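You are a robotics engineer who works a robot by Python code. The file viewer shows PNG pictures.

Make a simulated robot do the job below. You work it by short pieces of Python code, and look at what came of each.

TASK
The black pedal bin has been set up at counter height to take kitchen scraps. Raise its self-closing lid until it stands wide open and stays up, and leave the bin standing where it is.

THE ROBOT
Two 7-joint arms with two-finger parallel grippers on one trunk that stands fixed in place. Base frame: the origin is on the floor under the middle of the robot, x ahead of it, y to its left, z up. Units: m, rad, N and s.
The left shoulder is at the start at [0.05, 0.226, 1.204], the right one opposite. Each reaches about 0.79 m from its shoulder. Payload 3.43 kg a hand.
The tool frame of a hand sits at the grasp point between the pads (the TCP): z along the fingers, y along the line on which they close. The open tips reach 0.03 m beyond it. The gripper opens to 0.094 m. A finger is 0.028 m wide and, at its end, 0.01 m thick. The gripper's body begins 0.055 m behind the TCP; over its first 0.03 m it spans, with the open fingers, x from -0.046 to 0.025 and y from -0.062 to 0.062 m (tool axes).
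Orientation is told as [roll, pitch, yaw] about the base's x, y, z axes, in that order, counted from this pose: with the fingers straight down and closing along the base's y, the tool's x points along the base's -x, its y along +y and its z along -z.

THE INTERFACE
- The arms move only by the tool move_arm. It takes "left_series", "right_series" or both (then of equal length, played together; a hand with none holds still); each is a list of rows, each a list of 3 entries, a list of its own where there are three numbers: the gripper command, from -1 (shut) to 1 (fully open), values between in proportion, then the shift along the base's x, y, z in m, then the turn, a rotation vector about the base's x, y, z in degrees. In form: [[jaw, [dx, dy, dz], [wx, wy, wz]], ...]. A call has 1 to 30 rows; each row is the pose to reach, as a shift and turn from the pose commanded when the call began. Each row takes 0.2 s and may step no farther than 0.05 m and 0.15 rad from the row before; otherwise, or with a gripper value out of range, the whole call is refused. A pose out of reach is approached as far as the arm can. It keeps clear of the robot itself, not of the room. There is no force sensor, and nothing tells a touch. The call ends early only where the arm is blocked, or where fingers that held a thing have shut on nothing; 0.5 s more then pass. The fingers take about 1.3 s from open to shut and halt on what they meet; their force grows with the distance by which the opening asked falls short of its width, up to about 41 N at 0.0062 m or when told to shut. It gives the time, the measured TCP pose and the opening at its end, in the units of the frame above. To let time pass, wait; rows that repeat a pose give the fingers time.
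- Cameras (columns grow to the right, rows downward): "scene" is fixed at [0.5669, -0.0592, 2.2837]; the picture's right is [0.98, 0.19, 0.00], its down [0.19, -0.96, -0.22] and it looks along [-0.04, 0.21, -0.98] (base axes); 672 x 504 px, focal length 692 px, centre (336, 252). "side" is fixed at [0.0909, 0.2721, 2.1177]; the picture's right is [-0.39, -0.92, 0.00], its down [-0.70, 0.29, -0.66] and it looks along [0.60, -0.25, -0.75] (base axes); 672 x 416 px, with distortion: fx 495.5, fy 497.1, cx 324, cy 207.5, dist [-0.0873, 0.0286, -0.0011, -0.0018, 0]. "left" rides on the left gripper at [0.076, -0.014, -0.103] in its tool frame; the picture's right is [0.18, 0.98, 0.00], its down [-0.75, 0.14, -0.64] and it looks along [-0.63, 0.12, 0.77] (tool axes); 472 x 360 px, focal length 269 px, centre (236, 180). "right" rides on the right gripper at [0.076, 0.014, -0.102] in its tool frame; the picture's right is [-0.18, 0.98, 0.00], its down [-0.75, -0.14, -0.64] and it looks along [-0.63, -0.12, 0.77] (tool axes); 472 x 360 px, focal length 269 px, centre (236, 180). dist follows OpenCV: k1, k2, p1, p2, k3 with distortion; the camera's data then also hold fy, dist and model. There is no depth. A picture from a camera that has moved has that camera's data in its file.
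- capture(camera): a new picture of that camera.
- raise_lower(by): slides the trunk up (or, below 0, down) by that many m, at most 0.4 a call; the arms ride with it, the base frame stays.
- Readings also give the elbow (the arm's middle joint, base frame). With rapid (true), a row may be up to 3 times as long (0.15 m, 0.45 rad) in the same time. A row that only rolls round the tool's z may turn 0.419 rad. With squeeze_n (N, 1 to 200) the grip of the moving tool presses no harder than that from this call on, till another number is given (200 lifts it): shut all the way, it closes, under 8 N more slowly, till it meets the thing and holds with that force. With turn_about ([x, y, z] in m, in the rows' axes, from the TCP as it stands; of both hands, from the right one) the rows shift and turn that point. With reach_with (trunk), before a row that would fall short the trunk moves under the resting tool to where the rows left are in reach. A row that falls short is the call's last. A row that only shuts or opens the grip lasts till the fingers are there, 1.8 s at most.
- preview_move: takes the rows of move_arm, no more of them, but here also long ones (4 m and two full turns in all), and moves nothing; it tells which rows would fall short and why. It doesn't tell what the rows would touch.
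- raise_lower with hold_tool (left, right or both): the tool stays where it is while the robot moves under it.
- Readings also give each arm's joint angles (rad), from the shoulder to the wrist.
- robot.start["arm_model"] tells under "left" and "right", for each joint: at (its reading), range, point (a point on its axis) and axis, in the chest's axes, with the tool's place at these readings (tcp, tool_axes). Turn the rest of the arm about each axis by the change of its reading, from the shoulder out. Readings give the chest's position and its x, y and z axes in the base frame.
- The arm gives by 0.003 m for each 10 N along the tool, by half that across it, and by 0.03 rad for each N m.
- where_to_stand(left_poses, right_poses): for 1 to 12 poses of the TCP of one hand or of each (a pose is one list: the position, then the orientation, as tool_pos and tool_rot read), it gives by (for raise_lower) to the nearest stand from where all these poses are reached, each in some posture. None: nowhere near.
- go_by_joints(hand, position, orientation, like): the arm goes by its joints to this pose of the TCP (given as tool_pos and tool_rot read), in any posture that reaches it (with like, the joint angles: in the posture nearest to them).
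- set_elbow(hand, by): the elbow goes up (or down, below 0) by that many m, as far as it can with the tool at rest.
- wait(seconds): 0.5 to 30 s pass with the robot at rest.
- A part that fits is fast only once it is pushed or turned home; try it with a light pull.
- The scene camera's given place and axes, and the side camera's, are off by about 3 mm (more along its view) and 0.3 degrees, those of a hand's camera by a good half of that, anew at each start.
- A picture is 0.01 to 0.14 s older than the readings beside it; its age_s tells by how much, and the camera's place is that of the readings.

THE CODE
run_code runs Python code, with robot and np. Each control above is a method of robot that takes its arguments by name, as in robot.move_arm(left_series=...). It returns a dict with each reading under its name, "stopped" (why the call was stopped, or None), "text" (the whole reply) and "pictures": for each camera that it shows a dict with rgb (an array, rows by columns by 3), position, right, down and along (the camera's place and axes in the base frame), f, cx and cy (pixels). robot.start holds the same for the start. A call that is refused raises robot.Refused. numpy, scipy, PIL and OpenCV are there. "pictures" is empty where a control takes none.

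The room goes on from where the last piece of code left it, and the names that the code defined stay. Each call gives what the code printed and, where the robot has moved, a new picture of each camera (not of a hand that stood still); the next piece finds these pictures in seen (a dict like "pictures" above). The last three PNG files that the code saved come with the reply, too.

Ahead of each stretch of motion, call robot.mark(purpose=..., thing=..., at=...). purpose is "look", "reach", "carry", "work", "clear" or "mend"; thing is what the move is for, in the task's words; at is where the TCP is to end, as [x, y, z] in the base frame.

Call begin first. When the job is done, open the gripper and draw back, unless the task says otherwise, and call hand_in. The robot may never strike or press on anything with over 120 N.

Request:
begin()

```text
The code runs in /workdir/runs/start0.
time: 0.0
left_tool_pos: [0.3808, 0.2251, 1.3077]
left_tool_rot: [-0.001, -0.002, 0.001]
left_finger_gap: 0.0941
left_joint angles: [2.34, 0.792, -1.634, 1.618, -0.974, 2.011, -2.196]
left_elbow: [0.2112, 0.4264, 1.3614]
right_tool_pos: [0.3813, -0.2253, 1.2913]
right_tool_rot: [0.001, 0.001, 0.001]
right_finger_gap: 0.0941
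right_joint angles: [2.265, 0.817, -1.567, 1.667, -1.011, 2.011, -2.162]
right_elbow: [0.2205, -0.4328, 1.3476]
trunk travel left (down, up): [-0.232, 0.035]
chest position: [-0.0001, 0.0, 1.2046]
chest axes: [[1.0, 0.0, 0.0], [0.0, 1.0, 0.0], [0.0, 0.0, 1.0]]
at 0 s; pictures: scene, right, left, side
```

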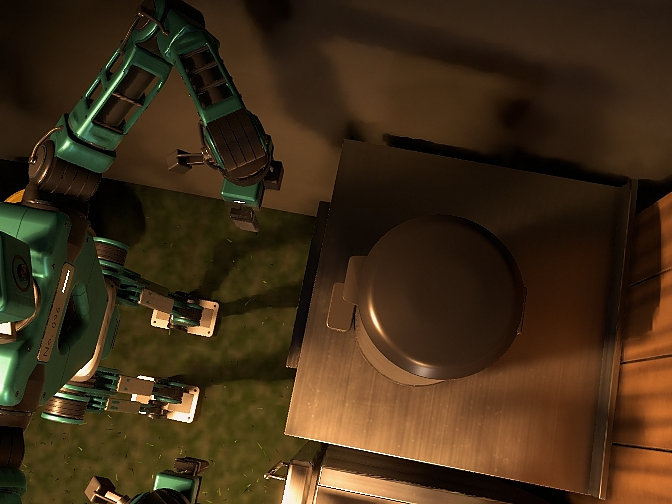

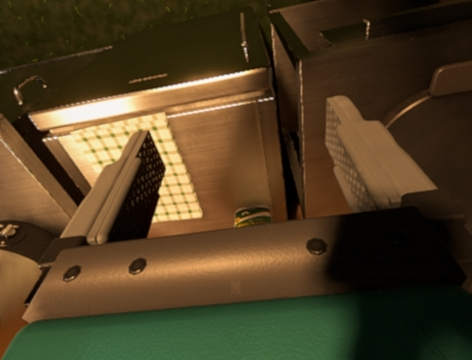

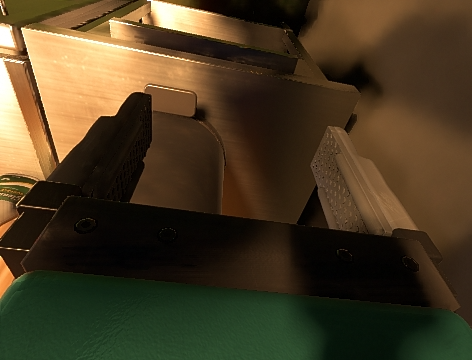

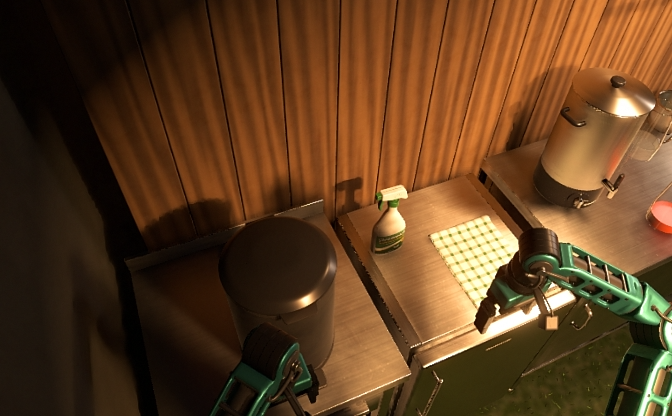

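```python
from PIL import Image
import cv2
print(robot.start.keys())
P=robot.start['pictures']
for k,v in P.items(): print(k,{a:b for a,b in v.items() if a!='rgb'})
def zoom(pic,box,s,name,gamma=0.6):
    a=pic['rgb'].astype(np.float32)/255
    a=(a**gamma*255).astype(np.uint8)
    im=Image.fromarray(a).crop(box).resize(((box[2]-box[0])*s,(box[3]-box[1])*s),Image.BICUBIC)
    im.save(name)
zoom(P['scene'],(300,190,560,410),4,'a.png')
zoom(P['side'],(190,190,380,416),4,'b.png')
zoom(P['left'],(100,40,340,240),4,'c.png')
print(robot.start['arm_model'])
```

```text
dict_keys(['stopped', 'text', 'time', 'left_tool_pos', 'left_tool_rot', 'left_finger_gap', 'left_joint angles', 'left_elbow', 'right_tool_pos', 'right_tool_rot', 'right_finger_gap', 'right_joint angles', 'right_elbow', 'trunk travel left (down, up)', 'chest position', 'chest axes', 'pictures', 'arm_model'])
scene {'position': array([ 0.5669, -0.0592,  2.2837]), 'right': array([0.981 , 0.1943, 0.    ]), 'down': array([ 0.1896, -0.9574, -0.2178]), 'along': array([-0.0423,  0.2137, -0.976 ]), 'f': 692.4, 'cx': 336.0, 'cy': 252.0, 'age_s': 0.084}
right {'position': array([ 0.3027, -0.2109,  1.3929]), 'right': array([ 1.855e-01,  9.826e-01, -2.000e-04]), 'down': array([ 0.7534, -0.1421,  0.642 ]), 'along': array([ 0.6308, -0.1193, -0.7667]), 'f': 269.0, 'cx': 236.0, 'cy': 180.0, 'age_s': 0.046}
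left {'position': array([0.3032, 0.2122, 1.4085]), 'right': array([-0.185 ,  0.9828,  0.001 ]), 'down': array([0.7531, 0.1412, 0.6425]), 'along': array([ 0.6314,  0.1196, -0.7662]), 'f': 269.0, 'cx': 236.0, 'cy': 180.0, 'age_s': 0.035}
side {'position': array([0.0909, 0.2721, 2.1177]), 'right': array([-0.3882, -0.9216,  0.    ]), 'down': array([-0.6954,  0.293 , -0.6562]), 'along': array([ 0.6047, -0.2548, -0.7546]), 'f': 495.5, 'cx': 324.0, 'cy': 207.5, 'fy': 497.1, 'dist': array([-0.0873,  0.0286, -0.0011, -0.0018,  0.    ]), 'model': 'radial', 'age_s': 0.102}
{'left': {'at': [2.34084, 0.79238, -1.63433, 1.6174, -0.97407, 2.00992, -2.19632], 'range': [[-1.15192, 2.96706], [-0.40143, 2.56563], [-2.56563, 2.56563], [0.03491, 2.51327], [-2.86234, 2.86234], [-2.00713, 2.00713], [-3.00197, 3.00197]], 'point': [[0.05, 0.1612, 0.0], [0.05, 0.2256, 0.0], [0.0959, 0.2905, 0.0446], [0.2142, 0.4279, 0.1575], [0.2747, 0.3725, 0.2077], [0.3807, 0.226, 0.2929], [0.3808, 0.226, 0.2379]], 'axis': [[0.0, -1.0, 0.0], [-0.6962, 0.0, 0.7178], [-0.504, -0.7121, -0.4888], [0.6623, 0.0446, -0.7479], [-0.5303, 0.733, -0.4259], [0.8099, 0.5865, 0.001], [-0.0013, 0.0001, 1.0]], 'slides': [False, False, False, False, False, False, False], 'tcp': [0.3809, 0.226, 0.1029], 'tool_axes': [[-1.0, -0.0013, -0.0013], [-0.0013, 1.0, -0.0001], [0.0013, -0.0001, -1.0]]}, 'right': {'at': [2.26614, 0.81629, -1.56783, 1.66609, -1.01002, 2.00992, -2.16264], 'range': [[-1.15192, 2.96706], [-0.40143, 2.56563], [-2.56563, 2.56563], [0.03491, 2.51327], [-2.86234, 2.86234], [-2.00713, 2.00713], [-3.00197, 3.00197]], 'point': [[0.05, -0.1612, 0.0], [0.05, -0.2256, 0.0], [0.0979, -0.292, 0.04], [0.2209, -0.4333, 0.1427], [0.28, -0.3758, 0.1923], [0.3809, -0.2256, 0.2773], [0.3809, -0.2256, 0.2223]], 'axis': [[0.0, -1.0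, 0.0], [0.6406, 0.0, -0.7679], [0.526, -0.7286, 0.4388], [-0.6423, -0.0021, 0.7664], [0.505, 0.7511, 0.4252], [-0.8299, 0.5579, -0.0001], [0.0001, 0.0, -1.0]], 'slides': [False, False, False, False, False, False, False], 'tcp': [0.3809, -0.2256, 0.0873], 'tool_axes': [[-1.0, 0.0001, -0.0001], [0.0001, 1.0, 0.0], [0.0001, 0.0, -1.0]]}}
at 0 s; pictures: a.png, b.png, c.png
```

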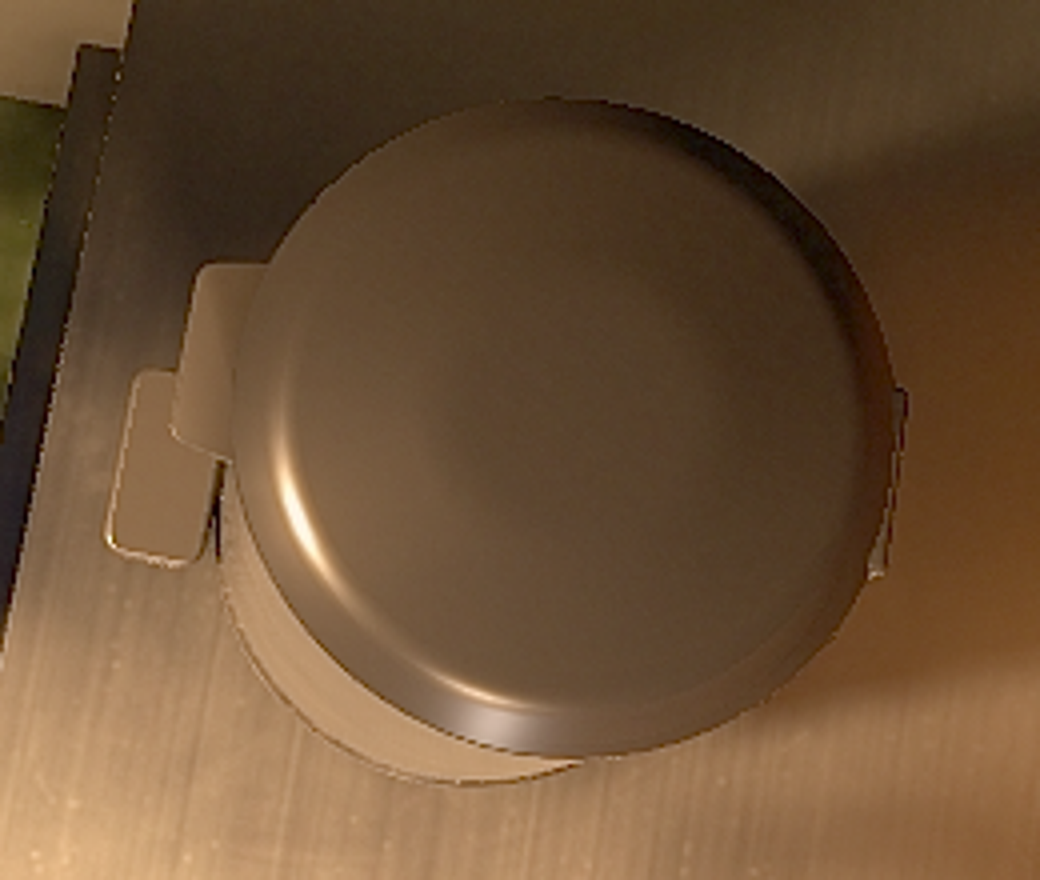

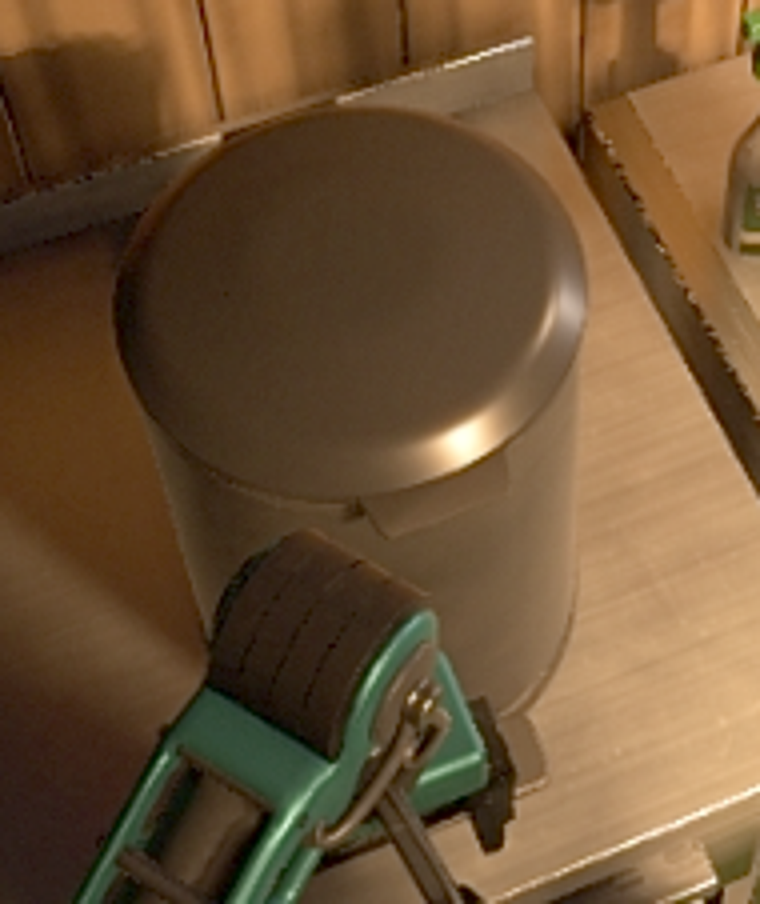

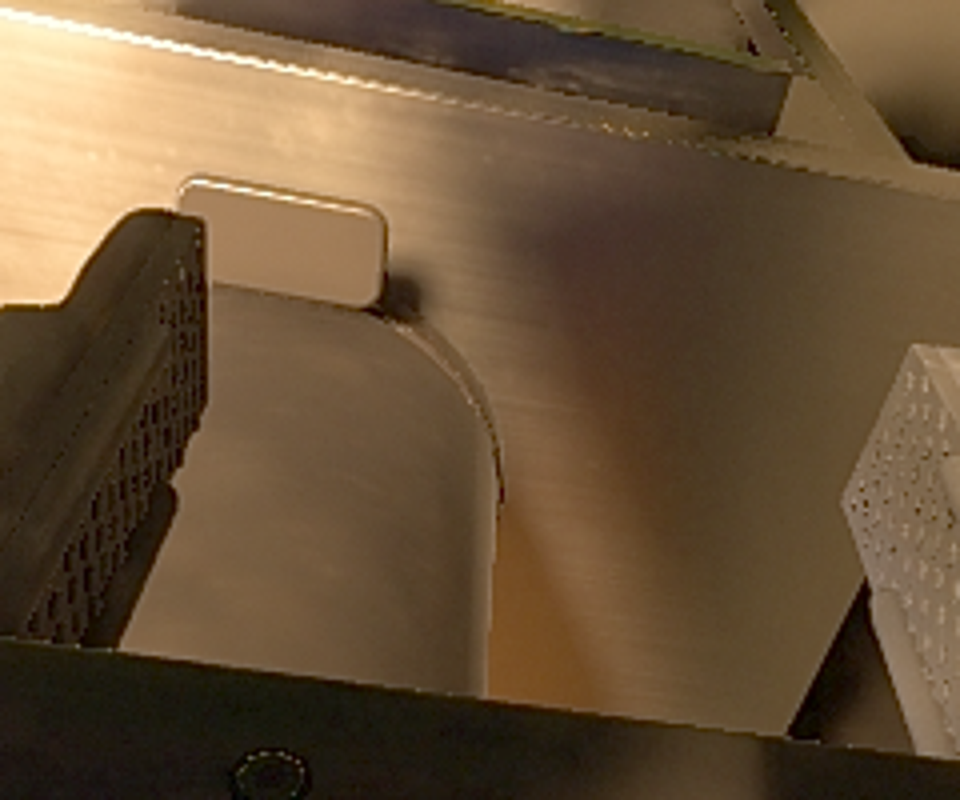

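```python
def ray(p,u,v):
    if 'dist' in p:
        K=np.array([[p['f'],0,p['cx']],[0,p['fy'],p['cy']],[0,0,1]])
        x,y=cv2.undistortPoints(np.array([[[u,v]]],float),K,np.array(p['dist']))[0,0]
    else:
        x=(u-p['cx'])/p['f'];y=(v-p['cy'])/p['f']
    d=x*p['right']+y*p['down']+p['along']
    return np.array(p['position']),d/np.linalg.norm(d)
def proj(p,X):
    X=np.atleast_2d(X)-p['position']
    c=np.stack([X@p['right'],X@p['down'],X@p['along']],1)
    if 'dist' in p:
        K=np.array([[p['f'],0,p['cx']],[0,p['fy'],p['cy']],[0,0,1]])
        return cv2.projectPoints(c,np.zeros(3),np.zeros(3),K,np.array(p['dist']))[0][:,0]
    return np.stack([c[:,0]/c[:,2]*p['f']+p['cx'],c[:,1]/c[:,2]*p['f']+p['cy']],1)
def tri(*rs):
    A=np.zeros((3,3));b=np.zeros(3)
    for o,d in rs:
        M=np.eye(3)-np.outer(d,d);A+=M;b+=M@o
    X=np.linalg.solve(A,b)
    return X.round(4),[round(float(np.linalg.norm(np.cross(X-o,d))),4) for o,d in rs]
def onz(p,u,v,z):
    o,d=ray(p,u,v);return (o+d*(z-o[2])/d[2]).round(4)
S,D,L=P['scene'],P['side'],P['left']
s=lambda u,v:ray(S,300+u/4,190+v/4)
d=lambda u,v:ray(D,190+u/4,190+v/4)
l=lambda u,v:ray(L,100+u/4,40+v/4)
print('tab left',tri(s(202,266),d(386,538)))
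print('tab right',tri(s(172,436),d(508,495)))
print('pedal left',tri(s(135,371),l(386,206)))
print('pedal right',tri(s(106,548),l(183,176),d(549,783)))
print('counter corner near right',tri(ray(S,285,434),ray(D,411,374),ray(L,23,27)))
print('counter corner near left',tri(ray(S,344,139),ray(L,359,92)))
print('hinge L',tri(s(907,390),d(222,137)))
print('hinge R',tri(s(882,578),d(335,100)))
zoom(S,(320,240,390,340),10,'a.png')
zoom(D,(260,285,340,335),12,'b.png')
zoom(D,(215,200,315,260),10,'c.png')
```

```text
tab left (array([0.5436, 0.1635, 1.2437]), [0.0028, 0.0028])
tab right (array([0.5451, 0.098 , 1.2376]), [0.0022, 0.0022])
pedal left (array([0.5144, 0.1773, 0.9081]), [0.0017, 0.0017])
pedal right (array([0.5162, 0.0849, 0.9128]), [0.0039, 0.0028, 0.0012])
counter corner near right (array([ 0.4731, -0.1343,  0.8723]), [0.0066, 0.0011, 0.0054])
counter corner near left (array([0.4727, 0.5058, 0.8584]), [0.001, 0.001])
hinge L (array([0.8135, 0.1654, 1.2487]), [0.0047, 0.0047])
hinge R (array([0.8158, 0.0953, 1.2454]), [0.0028, 0.0028])
at 0 s; pictures: a.png, b.png, c.png
```

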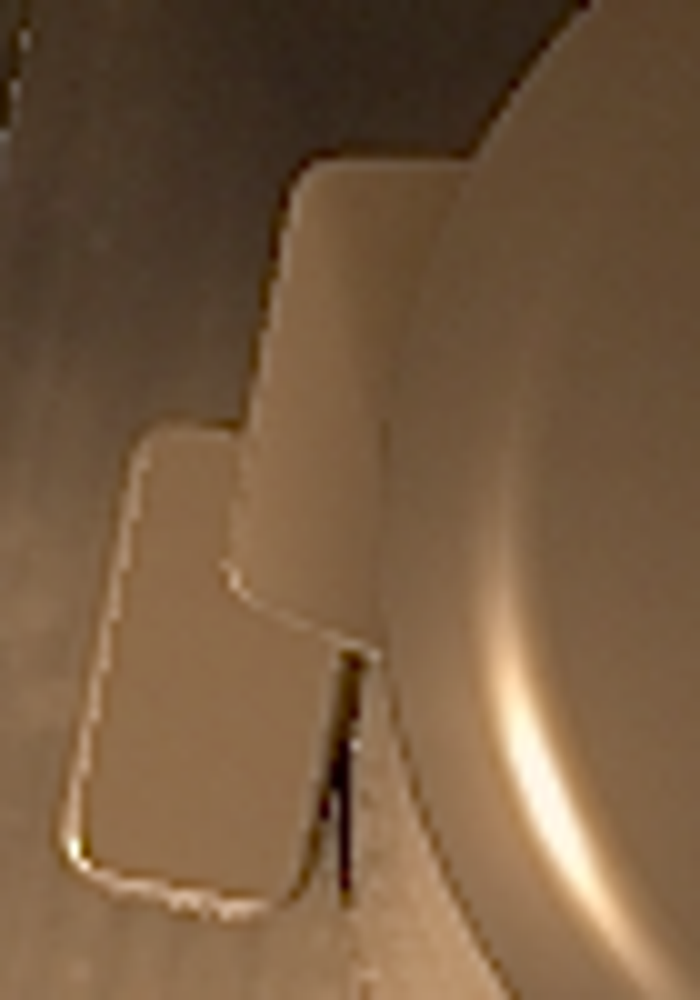

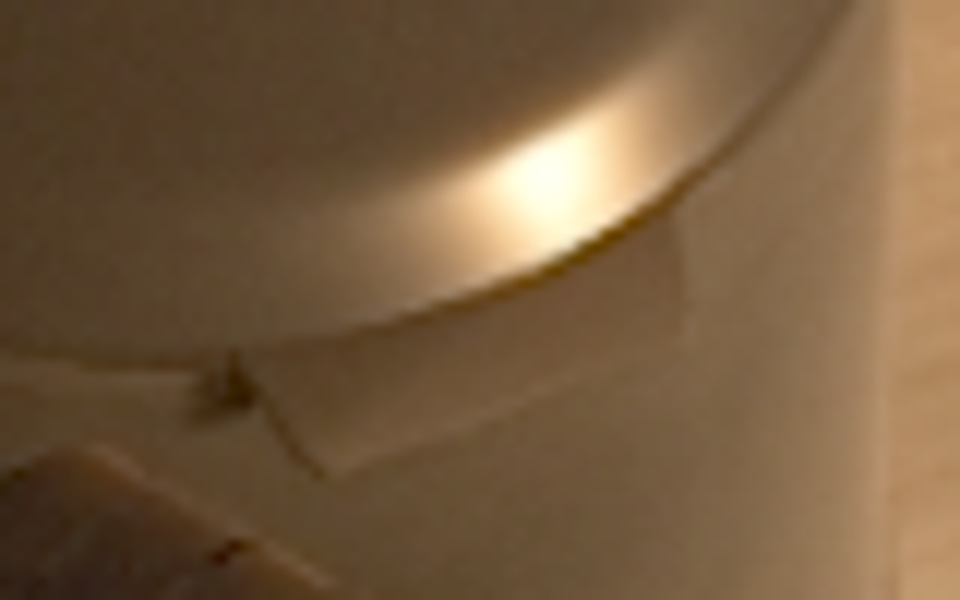

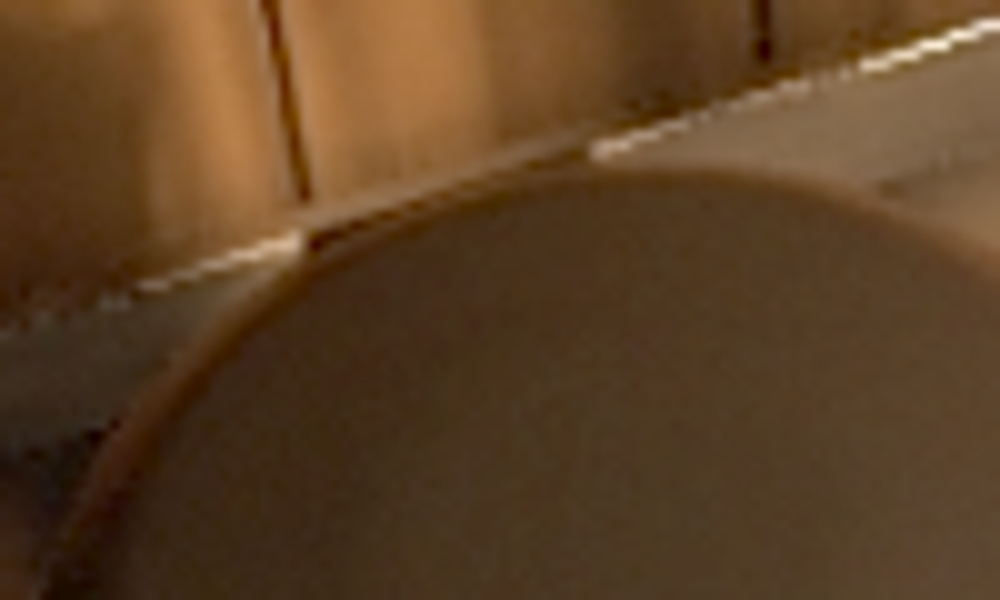

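```python
from scipy.optimize import least_squares
from scipy.spatial.transform import Rotation as Rot
sp=[(270,263),(330,186),(420,125),(540,98),(640,108),(740,150),(830,236),(880,330),(895,420),(860,590),(790,680),(700,735),(590,758),(480,745),(380,700),(300,625),(255,545),(234,460)]
dp=[(114,320),(130,385),(180,448),(250,487),(330,503),(420,485),(490,455),(550,400),(582,340),(586,290)]
def res(q):
    r=[]
    for f,pts in((s,sp),(d,dp)):
        for u,v in pts:
            o,dd=f(u,v);X=o+dd*(q[2]-o[2])/dd[2]
            r.append(np.hypot(X[0]-q[0],X[1]-q[1])-q[3])
    return r
o=least_squares(res,[0.69,0.13,1.24,0.12]);print(o.x,np.round(o.fun,4))
for z in (1.235,1.245):
    print(z,[onz(S,320+u/10,240+v/10,z) for u,v in[(300,165),(225,580),(475,160),(378,655),(385,430)]])
    print(z,[onz(D,260+u/12,285+v/12,z) for u,v in[(330,478),(688,330),(245,375),(672,210)]])
# finger outline in tool frame
cp=np.array([0.076,-0.014,-0.103]);cr=np.array([0.185,0.983,0]);cd=np.array([-0.753,0.141,-0.642]);ca=np.array([-0.631,0.119,0.766])
for u,v,y in[(328,126,.047),(311,165,.047),(319,192,.047),(330,228,.047),(151,95,-.047),(152,141,-.047),(144,160,-.047)]:
    dd=cr*(u-236)/269+cd*(v-180)/269+ca;print((cp+dd*(y-cp[1])/dd[1]).round(4))
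zoom(L,(290,110,450,250),6,'a.png',1)
for p in ([0.47,0.13,1.20],[0.60,0.13,1.38],[0.72,0.13,1.45],[0.76,0.13,1.45],[0.78,0.13,1.44],[0.80,0.13,1.40],[0.81,0.14,1.36],[0.82,0.14,1.34]):
    print(p,robot.where_to_stand(left_poses=[p+[0,-np.radians(104),0]])['text'])
```

```text
[0.6894003  0.13172034 1.24544647 0.12685608] [-0.0014 -0.0007  0.0006  0.0012  0.0021  0.0031  0.0023  0.002   0.0004
  0.0001 -0.0002 -0.0011 -0.0021 -0.0026 -0.0021 -0.0021 -0.0025 -0.0028
 -0.0052 -0.0041 -0.0023 -0.0002  0.0025  0.0008  0.003   0.0039  0.0047
  0.0029]
1.235 [array([0.5441, 0.1676, 1.235 ]), array([0.5452, 0.1016, 1.235 ]), array([0.5706, 0.1737, 1.235 ]), array([0.5703, 0.0948, 1.235 ]), array([0.5648, 0.1293, 1.235 ])]
1.235 [array([0.545 , 0.1586, 1.235 ]), array([0.5475, 0.0941, 1.235 ]), array([0.5682, 0.1651, 1.235 ]), array([0.5697, 0.0879, 1.235 ])]
1.245 [array([0.5443, 0.1655, 1.245 ]), array([0.5454, 0.1001, 1.245 ]), array([0.5705, 0.1715, 1.245 ]), array([0.5703, 0.0934, 1.245 ]), array([0.5649, 0.1275, 1.245 ])]
1.245 [array([0.5398, 0.1599, 1.245 ]), array([0.5423, 0.0961, 1.245 ]), array([0.5628, 0.1663, 1.245 ]), array([0.5642, 0.09  , 1.245 ])]
[0.0165 0.047  0.0249]
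[-0.0091  0.047   0.024 ]
[-0.0105  0.047   0.0019]
[-0.0117  0.047  -0.0215]
[ 0.0129 -0.047   0.0324]
[-0.0158 -0.047   0.033 ]
[-0.0165 -0.047   0.0149]
[0.47, 0.13, 1.2] by: 0.0
[0.6, 0.13, 1.38] by: 0.0
[0.72, 0.13, 1.45] by: 0.0
[0.76, 0.13, 1.45] by: None
[0.78, 0.13, 1.44] by: None
[0.8, 0.13, 1.4] by: None
[0.81, 0.14, 1.36] by: None
[0.82, 0.14, 1.34] by: None
at 0 s; pictures: scene, side, a.png
```

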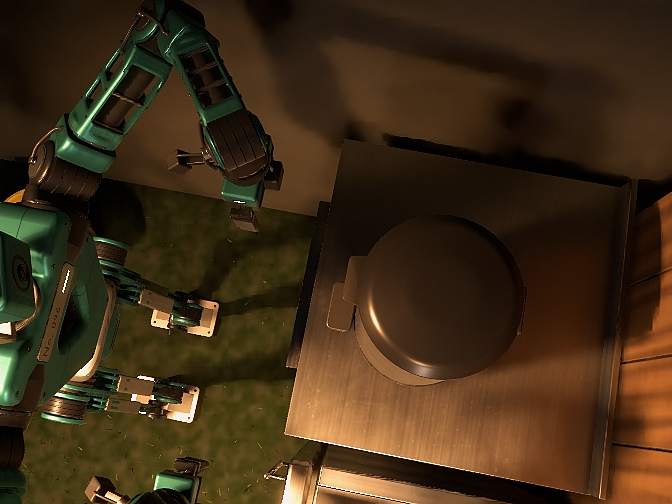

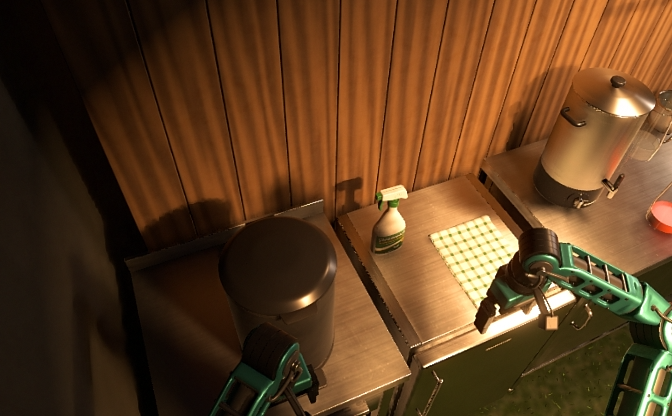

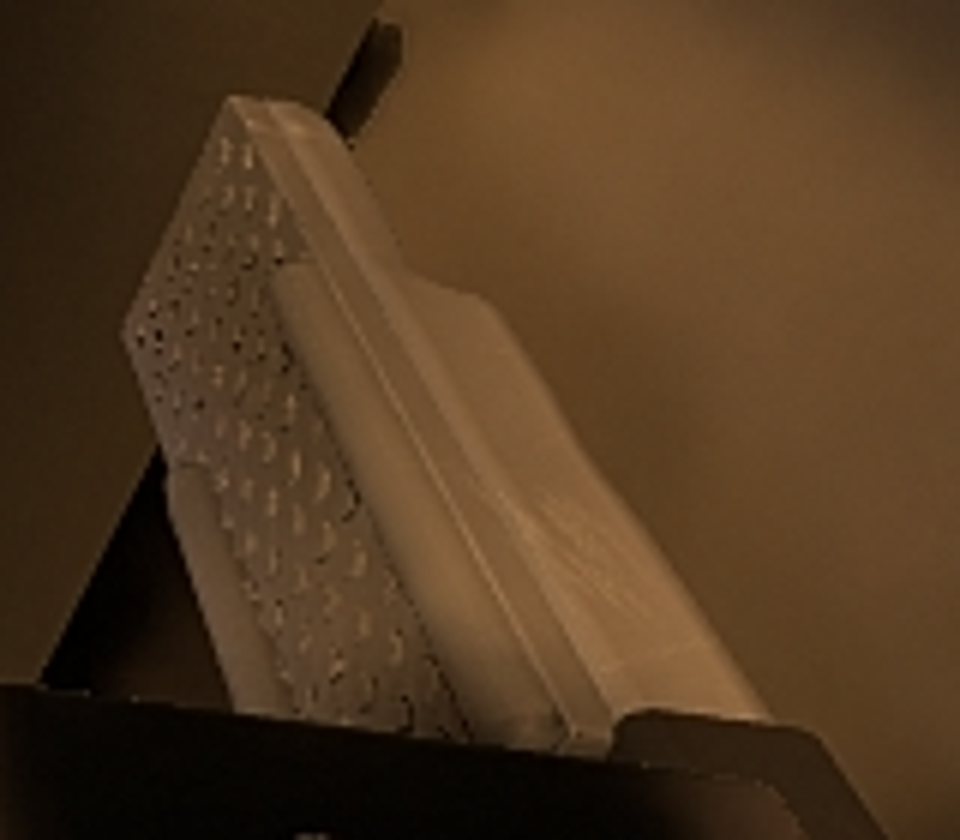

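```python
cur_p=np.array(robot.start['left_tool_pos']);cur_R=Rot.from_euler('xyz',robot.start['left_tool_rot'])
def ori(up,yaw=0,roll=0):
    return Rot.from_euler('z',yaw,degrees=True)*Rot.from_euler('y',-90-up,degrees=True)*Rot.from_euler('z',roll,degrees=True)
def row(j,p,R):
    return [float(j),[float(x) for x in np.array(p)-cur_p],[float(x) for x in (R*cur_R.inv()).as_rotvec(degrees=True)]]
for tgt,up in (([0.76,0.14,1.45],16),([0.78,0.14,1.44],15),([0.80,0.14,1.40],12),([0.82,0.14,1.34],8),([0.87,0.14,1.34],8)):
    rows=[row(-1,[0.47,0.13,1.20],ori(10,-7)),row(-1,[0.6,0.13,1.38],ori(14,-7)),row(-1,tgt,ori(up,-7))]
    r=robot.preview_move(left_series=rows);print(tgt,r['text'])
print(r.keys())
```

```text
[0.76, 0.14, 1.45] left hand would fall short: row 1, 2, 3 (row 1: joint 4, 5 at its end (1 is at the shoulder); short by 0.026 m and 0.262 rad; another posture of the arm reaches the last pose; with reach_with the robot looks for a place from which the rows are in reach)
[0.78, 0.14, 1.44] left hand would fall short: row 1, 2, 3 (row 1: joint 4, 5 at its end (1 is at the shoulder); short by 0.026 m and 0.262 rad; another posture of the arm reaches the last pose; with reach_with the robot looks for a place from which the rows are in reach)
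[0.8, 0.14, 1.4] left hand would fall short: row 1, 2, 3 (row 1: joint 4, 5 at its end (1 is at the shoulder); short by 0.026 m and 0.262 rad; another posture of the arm reaches the last pose; with reach_with the robot looks for a place from which the rows are in reach)
[0.82, 0.14, 1.34] left hand would fall short: row 1, 2, 3 (row 1: joint 4, 5 at its end (1 is at the shoulder); short by 0.026 m and 0.262 rad; another posture of the arm reaches the last pose; with reach_with the robot looks for a place from which the rows are in reach)
[0.87, 0.14, 1.34] left hand would fall short: row 1, 2, 3 (row 1: joint 4, 5 at its end (1 is at the shoulder); short by 0.026 m and 0.262 rad; no clear posture reaches the last pose from here; with reach_with the robot looks for a place from which the rows are in reach)
dict_keys(['stopped', 'text', 'left hand would fall short', 'pictures'])
at 0 s; pictures: scene, side
```

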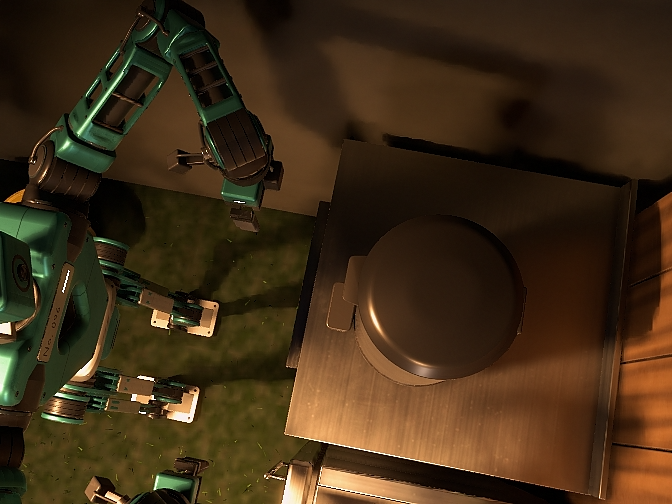

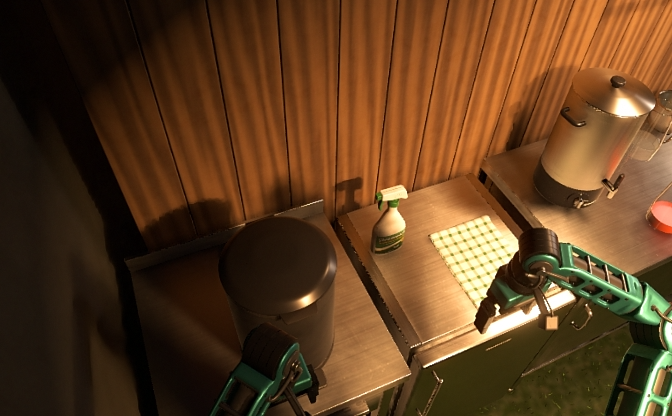

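```python
M=robot.start['arm_model']['left']
q0=np.array(M['at']);rng=np.array(M['range']);pts=np.array(M['point']);axs=np.array(M['axis'])
def fk(q,cz=1.2046):
    R=np.eye(3);t=np.array([0,0,cz]);J=[]
    for i in range(7):
        J.append(R@pts[i]+t)
        Ri=Rot.from_rotvec(axs[i]/np.linalg.norm(axs[i])*(q[i]-q0[i])).as_matrix()
        t=t+R@(pts[i]-Ri@pts[i]);R=R@Ri
    return R@np.array(M['tcp'])+t,Rot.from_matrix(R),J
def ik(p,R,q,cz=1.2046):
    def f(x):
        a,b,_=fk(x,cz);return np.r_[(a-p)*10,(b*R.inv()).as_rotvec()*2,(x-q)*0.03]
    o=least_squares(f,np.clip(q,rng[:,0]+1e-3,rng[:,1]-1e-3),bounds=(rng[:,0],rng[:,1]))
    return o.x,np.linalg.norm(o.fun[:3])/10,np.linalg.norm(o.fun[3:6])/2
from scipy.spatial.transform import Slerp
def sim(wps,q=q0):
    p,R,_=fk(q)
    for P1,R1 in wps:
        P1=np.array(P1);sl=Slerp([0,1],Rot.concatenate([R,R1]))
        for t in np.linspace(0,1,11)[1:]:
            q,e,er=ik(p+(P1-p)*t,sl(t),q)
        print('   ',q.round(2),round(e,4),round(er,3),fk(q)[2][3].round(3));p,R=P1,R1
for roll in (0,-45,-90,45,90):
  for yaw in (-20,):
    wps=[([0.50,0.14,1.20],ori(5,yaw,roll)),([0.6,0.14,1.38],ori(14,-12,roll)),([0.76,0.14,1.45],ori(16,-7,roll)),([0.80,0.14,1.38],ori(12,-7,roll))]
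    print(roll,yaw,'cam side',(wps[0][1].apply([-1,0,0])).round(2));sim(wps)
    print(robot.preview_move(left_series=[row(-1,*w) for w in wps])['text'])
```

```text
0 -20 cam side [ 0.08 -0.03 -1.  ]
    [ 0.39  0.22 -0.18  2.33 -2.86  0.98 -3.  ] 0.0006 0.007 [0.182 0.287 0.937]
    [ 1.33  0.6  -0.76  1.83 -2.86  0.92 -2.31] 0.0044 0.064 [0.305 0.386 1.158]
    [ 1.98  0.27 -1.71  0.78 -2.86  0.39 -1.65] 0.0018 0.028 [0.324 0.288 1.322]
    [ 1.78  0.15 -1.42  0.53 -2.86  0.26 -1.96] 0.0028 0.033 [0.346 0.253 1.27 ]
left hand would fall short: row 1, 2, 3, 4 (row 1: joint 5 at its end (1 is at the shoulder); short by 0.023 m and 0.209 rad; another posture of the arm reaches the last pose; with reach_with the robot looks for a place from which the rows are in reach)
-45 -20 cam side [ 0.3   0.64 -0.7 ]
    [ 0.79  0.89 -0.66  2.32 -2.86  0.86 -3.  ] 0.0099 0.114 [0.203 0.454 1.075]
    [ 1.41  0.65 -0.86  1.83 -2.86  0.9  -3.  ] 0.0043 0.063 [0.3   0.397 1.176]
    [ 1.98  0.27 -1.69  0.78 -2.86  0.39 -2.45] 0.0018 0.028 [0.325 0.288 1.32 ]
    [ 1.77  0.15 -1.39  0.53 -2.86  0.26 -2.78] 0.0028 0.033 [0.346 0.253 1.269]
left hand would fall short: row 1, 2, 3, 4 (row 1: joint 5 at its end (1 is at the shoulder); short by 0.026 m and 0.262 rad; another posture of the arm reaches the last pose; with reach_with the robot looks for a place from which the rows are in reach)
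-90 -20 cam side [ 0.34  0.94 -0.  ]
    [ 2.09  0.98 -1.98  2.33 -2.86  0.94 -3.  ] 0.02 0.228 [0.214 0.468 1.29 ]
    [ 2.22  0.74 -1.9   1.82 -2.86  0.82 -3.  ] 0.006 0.088 [0.243 0.416 1.343]
    [ 2.07  0.25 -1.93  0.78 -2.86  0.37 -3.  ] 0.0018 0.028 [0.316 0.282 1.341]
    [ 1.92  0.13 -1.95  0.52 -2.86  0.24 -3.  ] 0.003 0.035 [0.338 0.247 1.3  ]
left hand would fall short: row 1, 2, 3, 4 (row 1: joint 5 at its end (1 is at the shoulder); short by 0.029 m and 0.384 rad; another posture of the arm reaches the last pose; with reach_with the robot looks for a place from which the rows are in reach)
45 -20 cam side [-0.18 -0.69 -0.7 ]
    [ 0.39  0.19 -0.17  2.33 -2.86  0.98 -2.24] 0.0004 0.005 [0.182 0.28  0.936]
    [ 1.34  0.61 -0.77  1.83 -2.86  0.92 -1.52] 0.0044 0.064 [0.304 0.387 1.16 ]
    [ 1.99  0.27 -1.73  0.78 -2.86  0.39 -0.85] 0.0018 0.028 [0.323 0.287 1.323]
    [ 1.79  0.15 -1.46  0.53 -2.86  0.26 -1.13] 0.0028 0.033 [0.345 0.253 1.273]
left hand would fall short: row 2, 3, 4 (row 2: the arm would meet the robot's body; short by 0.166 m and 0.192 rad; another posture of the arm reaches the last pose; with reach_with the robot looks for a place from which the rows are in reach)
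90 -20 cam side [-0.34 -0.94 -0.  ]
    [ 0.39  0.19 -0.17  2.33 -2.86  0.99 -1.46] 0.0004 0.005 [0.182 0.28  0.935]
    [ 1.35  0.61 -0.78  1.83 -2.86  0.92 -0.72] 0.0044 0.064 [0.304 0.388 1.162]
    [ 1.99  0.27 -1.74  0.78 -2.86  0.39 -0.05] 0.0018 0.027 [0.323 0.287 1.324]
    [ 1.8   0.15 -1.49  0.53 -2.86  0.26 -0.32] 0.0028 0.033 [0.345 0.253 1.275]
left hand would fall short: row 2, 3, 4 (row 2: joint 5 at its end (1 is at the shoulder); short by 0.168 m and 0.175 rad; another posture of the arm reaches the last pose; with reach_with the robot looks for a place from which the rows are in reach)
at 0 s; pictures: scene, side
```

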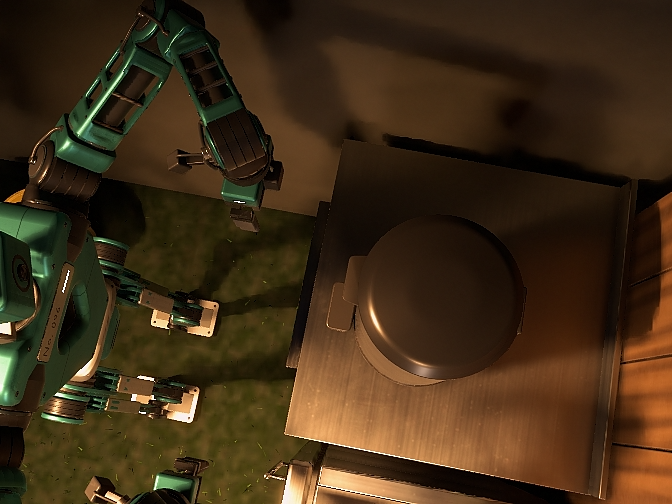

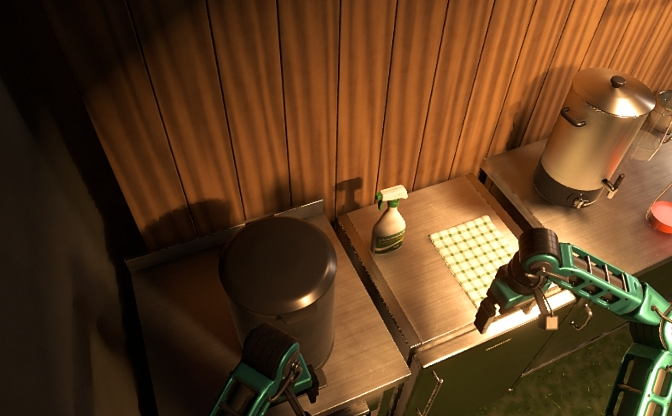

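```python
print('wall foot',onz(S,318,215,0),onz(S,105,178,0),'back',onz(S,632,182,0.93))
for roll,q7 in ((180,-2.4),(-90,-0.9)):
  for seed in ([0.9,0.7,-0.6],[0.6,0.5,-0.4]):
    p=np.array([0.46,0.15,1.21]);R=ori(5,-18,roll)
    q=np.array(seed+[2.3,0,-0.9,q7])
    for _ in range(3): q,e,er=ik(p,R,q)
    print(roll,q.round(2),e,er)
    for t in np.linspace(0,1,11):
        a,b,J=fk(q0+(q-q0)*t)
        print('  ',round(t,1),'tip',(a+b.apply([0,0,-0.03])).round(3),'cam',(a+b.apply([-0.076,-0.014,0.103])).round(3),'elb',J[3].round(3),'wr',J[5].round(3))
```

```text
wall foot [0.3823 0.5561 0.    ] [-0.3676  0.5429  0.    ] back [1.0748 0.4993 0.93  ]
180 [ 0.59  0.8  -0.54  2.49  0.04 -1.01 -2.22] 1.5753003215200532e-11 1.1569020023504039e-10
   0.0 tip [0.381 0.226 1.277] cam [0.305 0.212 1.41 ] elb [0.214 0.428 1.362] wr [0.381 0.226 1.497]
   0.1 tip [0.385 0.141 1.245] cam [0.312 0.179 1.375] elb [0.238 0.428 1.333] wr [0.392 0.208 1.454]
   0.2 tip [0.371 0.064 1.238] cam [0.31  0.147 1.351] elb [0.256 0.429 1.3  ] wr [0.396 0.195 1.412]
   0.3 tip [0.354 0.005 1.255] cam [0.303 0.122 1.34 ] elb [0.268 0.429 1.265] wr [0.394 0.186 1.373]
   0.4 tip [ 0.346 -0.03   1.289] cam [0.297 0.107 1.34 ] elb [0.275 0.43  1.228] wr [0.387 0.181 1.338]
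   0.5 tip [ 0.354 -0.039  1.326] cam [0.297 0.103 1.345] elb [0.274 0.431 1.191] wr [0.376 0.179 1.306]
   0.6 tip [ 0.379 -0.025  1.352] cam [0.305 0.11  1.35 ] elb [0.268 0.432 1.154] wr [0.361 0.181 1.277]
   0.7 tip [0.417 0.006 1.356] cam [0.319 0.125 1.348] elb [0.256 0.433 1.119] wr [0.344 0.186 1.252]
   0.8 tip [0.455 0.047 1.333] cam [0.337 0.146 1.336] elb [0.238 0.434 1.086] wr [0.325 0.192 1.23 ]
   0.9 tip [0.482 0.094 1.282] cam [0.352 0.171 1.312] elb [0.214 0.436 1.058] wr [0.303 0.2   1.21 ]
   1.0 tip [0.488 0.141 1.213] cam [0.36  0.197 1.277] elb [0.186 0.437 1.033] wr [0.28  0.208 1.194]
180 [ 0.49  0.65 -0.4   2.49  0.1  -1.02 -2.43] 1.0435240623044076e-11 9.775502884555457e-11
   0.0 tip [0.381 0.226 1.277] cam [0.305 0.212 1.41 ] elb [0.214 0.428 1.362] wr [0.381 0.226 1.497]
   0.1 tip [0.382 0.134 1.245] cam [0.311 0.175 1.375] elb [0.241 0.425 1.333] wr [0.392 0.202 1.454]
   0.2 tip [0.363 0.052 1.239] cam [0.307 0.141 1.35 ] elb [0.263 0.422 1.299] wr [0.396 0.184 1.412]
   0.3 tip [ 0.34  -0.01   1.261] cam [0.297 0.115 1.339] elb [0.279 0.419 1.261] wr [0.392 0.171 1.373]
   0.4 tip [ 0.327 -0.045  1.301] cam [0.288 0.099 1.34 ] elb [0.287 0.416 1.22 ] wr [0.384 0.164 1.339]
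   0.5 tip [ 0.335 -0.051  1.344] cam [0.287 0.095 1.347] elb [0.288 0.413 1.178] wr [0.373 0.163 1.308]
   0.6 tip [ 0.364 -0.033  1.374] cam [0.294 0.103 1.353] elb [0.281 0.411 1.136] wr [0.358 0.166 1.28 ]
   0.7 tip [0.406 0.002 1.378] cam [0.31  0.12  1.353] elb [0.267 0.409 1.095] wr [0.342 0.173 1.255]
   0.8 tip [0.45  0.047 1.35 ] cam [0.33  0.143 1.341] elb [0.245 0.407 1.057] wr [0.323 0.183 1.232]
   0.9 tip [0.481 0.095 1.292] cam [0.349 0.17  1.315] elb [0.217 0.405 1.024] wr [0.303 0.195 1.212]
   1.0 tip [0.488 0.141 1.213] cam [0.36  0.197 1.277] elb [0.182 0.403 0.995] wr [0.28  0.209 1.194]
-90 [ 0.57  0.78 -0.51  2.48  0.05 -1.01 -0.69] 1.6943214794530265e-11 1.2401392087826267e-10
   0.0 tip [0.381 0.226 1.277] cam [0.305 0.212 1.41 ] elb [0.214 0.428 1.362] wr [0.381 0.226 1.497]
   0.1 tip [0.384 0.14  1.245] cam [0.314 0.167 1.379] elb [0.238 0.428 1.333] wr [0.392 0.207 1.454]
   0.2 tip [0.37  0.062 1.238] cam [0.313 0.127 1.365] elb [0.257 0.427 1.3  ] wr [0.396 0.193 1.412]
   0.3 tip [0.352 0.003 1.256] cam [0.313 0.101 1.368] elb [0.27  0.428 1.264] wr [0.394 0.184 1.373]
   0.4 tip [ 0.343 -0.032  1.291] cam [0.32  0.092 1.378] elb [0.277 0.428 1.226] wr [0.387 0.178 1.338]
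   0.5 tip [ 0.351 -0.041  1.329] cam [0.338 0.101 1.386] elb [0.277 0.428 1.188] wr [0.375 0.177 1.306]
   0.6 tip [ 0.377 -0.026  1.355] cam [0.364 0.125 1.38 ] elb [0.27  0.429 1.151] wr [0.361 0.179 1.278]
   0.7 tip [0.415 0.005 1.36 ] cam [0.391 0.157 1.355] elb [0.257 0.429 1.114] wr [0.344 0.184 1.252]
   0.8 tip [0.454 0.047 1.335] cam [0.409 0.192 1.31 ] elb [0.239 0.43  1.081] wr [0.325 0.191 1.23 ]
   0.9 tip [0.482 0.094 1.284] cam [0.409 0.225 1.25 ] elb [0.214 0.431 1.052] wr [0.303 0.199 1.21 ]
   1.0 tip [0.488 0.141 1.213] cam [0.387 0.254 1.187] elb [0.185 0.432 1.027] wr [0.28  0.209 1.193]
-90 [ 0.47  0.62 -0.38  2.48  0.11 -1.02 -0.9 ] 1.0212958573554966e-11 9.495863026549679e-11
   0.0 tip [0.381 0.226 1.277] cam [0.305 0.212 1.41 ] elb [0.214 0.428 1.362] wr [0.381 0.226 1.497]
   0.1 tip [0.382 0.133 1.245] cam [0.312 0.163 1.378] elb [0.242 0.424 1.333] wr [0.392 0.201 1.454]
   0.2 tip [0.362 0.05  1.239] cam [0.308 0.121 1.365] elb [0.264 0.42  1.298] wr [0.395 0.182 1.412]
   0.3 tip [ 0.337 -0.013  1.262] cam [0.304 0.093 1.368] elb [0.28  0.417 1.26 ] wr [0.392 0.169 1.373]
   0.4 tip [ 0.324 -0.047  1.302] cam [0.308 0.084 1.381] elb [0.289 0.413 1.219] wr [0.384 0.162 1.339]
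   0.5 tip [ 0.332 -0.053  1.346] cam [0.324 0.094 1.391] elb [0.29  0.41  1.176] wr [0.372 0.16  1.308]
   0.6 tip [ 0.361 -0.034  1.377] cam [0.351 0.119 1.388] elb [0.283 0.407 1.133] wr [0.358 0.163 1.28 ]
   0.7 tip [0.404 0.002 1.381] cam [0.381 0.153 1.363] elb [0.269 0.405 1.091] wr [0.341 0.171 1.255]
   0.8 tip [0.449 0.047 1.353] cam [0.403 0.189 1.317] elb [0.246 0.402 1.053] wr [0.323 0.182 1.233]
   0.9 tip [0.481 0.095 1.293] cam [0.407 0.224 1.255] elb [0.217 0.399 1.018] wr [0.303 0.195 1.212]
   1.0 tip [0.488 0.141 1.213] cam [0.387 0.254 1.187] elb [0.181 0.397 0.99 ] wr [0.28  0.209 1.193]
at 0 s; pictures: none, as the robot has not moved
```

```python
p=np.array([0.485,0.148,1.20]);R=ori(5,-15,-90)
q=np.array([0.55,0.6,-0.42,2.35,0.1,-1.0,-0.9])
for _ in range(3): q,e,er=ik(p,R,q)
print(q.round(2),e,er,R.as_euler('xyz'))
print('max tip x',max((fk(q0+(q-q0)*t)[0]+fk(q0+(q-q0)*t)[1].apply([0,sy,-0.03]))[0] for t in np.linspace(0,1,41) for sy in(-.057,.057)))
robot.mark(purpose='reach',thing='lid of the black pedal bin',at=p.tolist())
r=robot.go_by_joints(hand='left',position=p.tolist(),orientation=R.as_euler('xyz').tolist(),like=q.tolist())
print(r['text'])
cur_p=p.copy();cur_R=R
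```

```text
[ 0.49  0.57 -0.44  2.4   0.01 -1.01 -0.89] 7.735660960118198e-12 7.659283711719273e-11 [ 1.65806279  0.         -1.83259571]
max tip x 0.5307394174717042
time: 4.6
left_tool_pos: [0.485, 0.1494, 1.1997]
left_tool_rot: [1.656, -0.002, -1.83]
left_finger_gap: 0.0941
left_joint angles: [1.417, 1.049, -1.499, 2.4, -0.188, -1.089, 0.031]
left_elbow: [0.2166, 0.4788, 1.1819]
right_tool_pos: [0.3813, -0.2254, 1.2912]
right_tool_rot: [0.001, 0.001, 0.001]
right_finger_gap: 0.0941
right_joint angles: [2.264, 0.819, -1.569, 1.67, -1.011, 2.007, -2.162]
right_elbow: [0.2207, -0.4331, 1.3477]
trunk travel left (down, up): [-0.232, 0.035]
chest position: [-0.0001, -0.0004, 1.2068]
chest axes: [[1.0, 0.0, 0.0], [0.0, 1.0, 0.0], [0.0, 0.0, 1.0]]
at 5 s; pictures: scene, left, side
```

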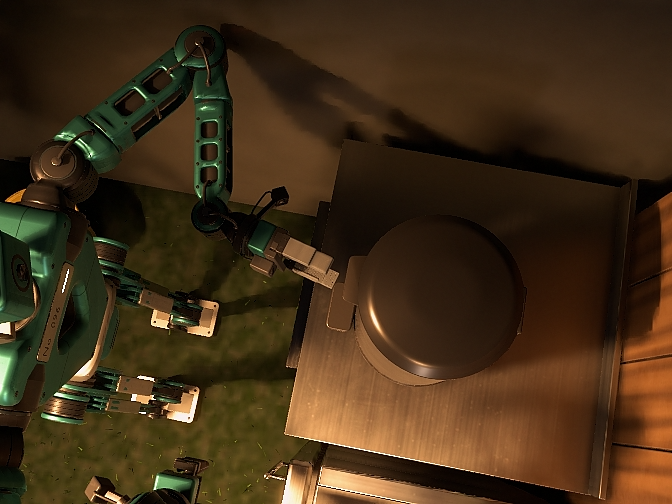

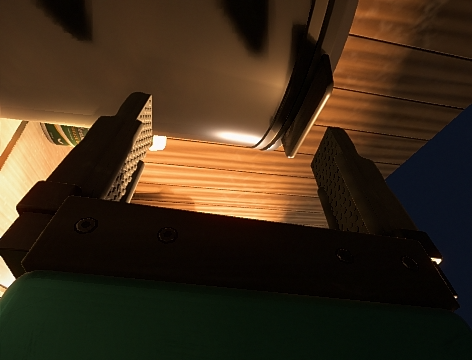

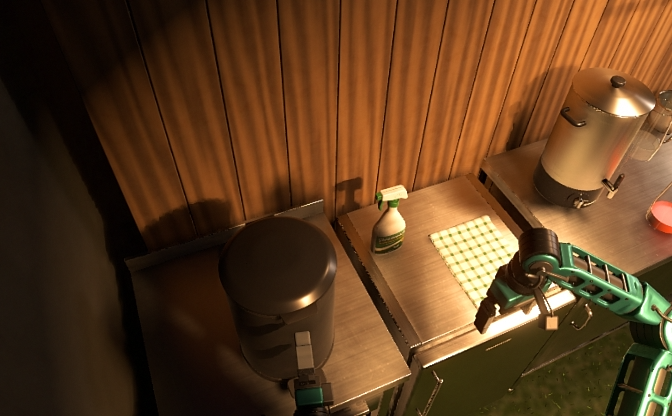

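```python
L1=seen['left'];print({a:b for a,b in L1.items() if a!='rgb'})
zoom(L1,(220,0,380,180),6,'a.png',0.45)
zoom(seen['scene'],(140,0,380,320),3,'b.png',0.5)
zoom(seen['side'],(200,200,360,416),4,'c.png',0.5)
print(tri(ray(L1,333,86),s(202,266),d(386,538)))
print(tri(ray(L1,293,157),s(172,436),d(508,495)))
```

```text
{'position': array([0.4065, 0.2472, 1.1758]), 'right': array([-0.034 ,  0.2018,  0.9788]), 'down': array([-0.8225, -0.5619,  0.0873]), 'along': array([ 0.5677, -0.8022,  0.1851]), 'f': 269.0, 'cx': 236.0, 'cy': 180.0, 'age_s': 0.028}
(array([0.5408, 0.163 , 1.2544]), [0.002, 0.0045, 0.0039])
(array([0.5407, 0.0982, 1.254 ]), [0.0031, 0.006, 0.0048])
at 5 s; pictures: a.png, b.png, c.png
```

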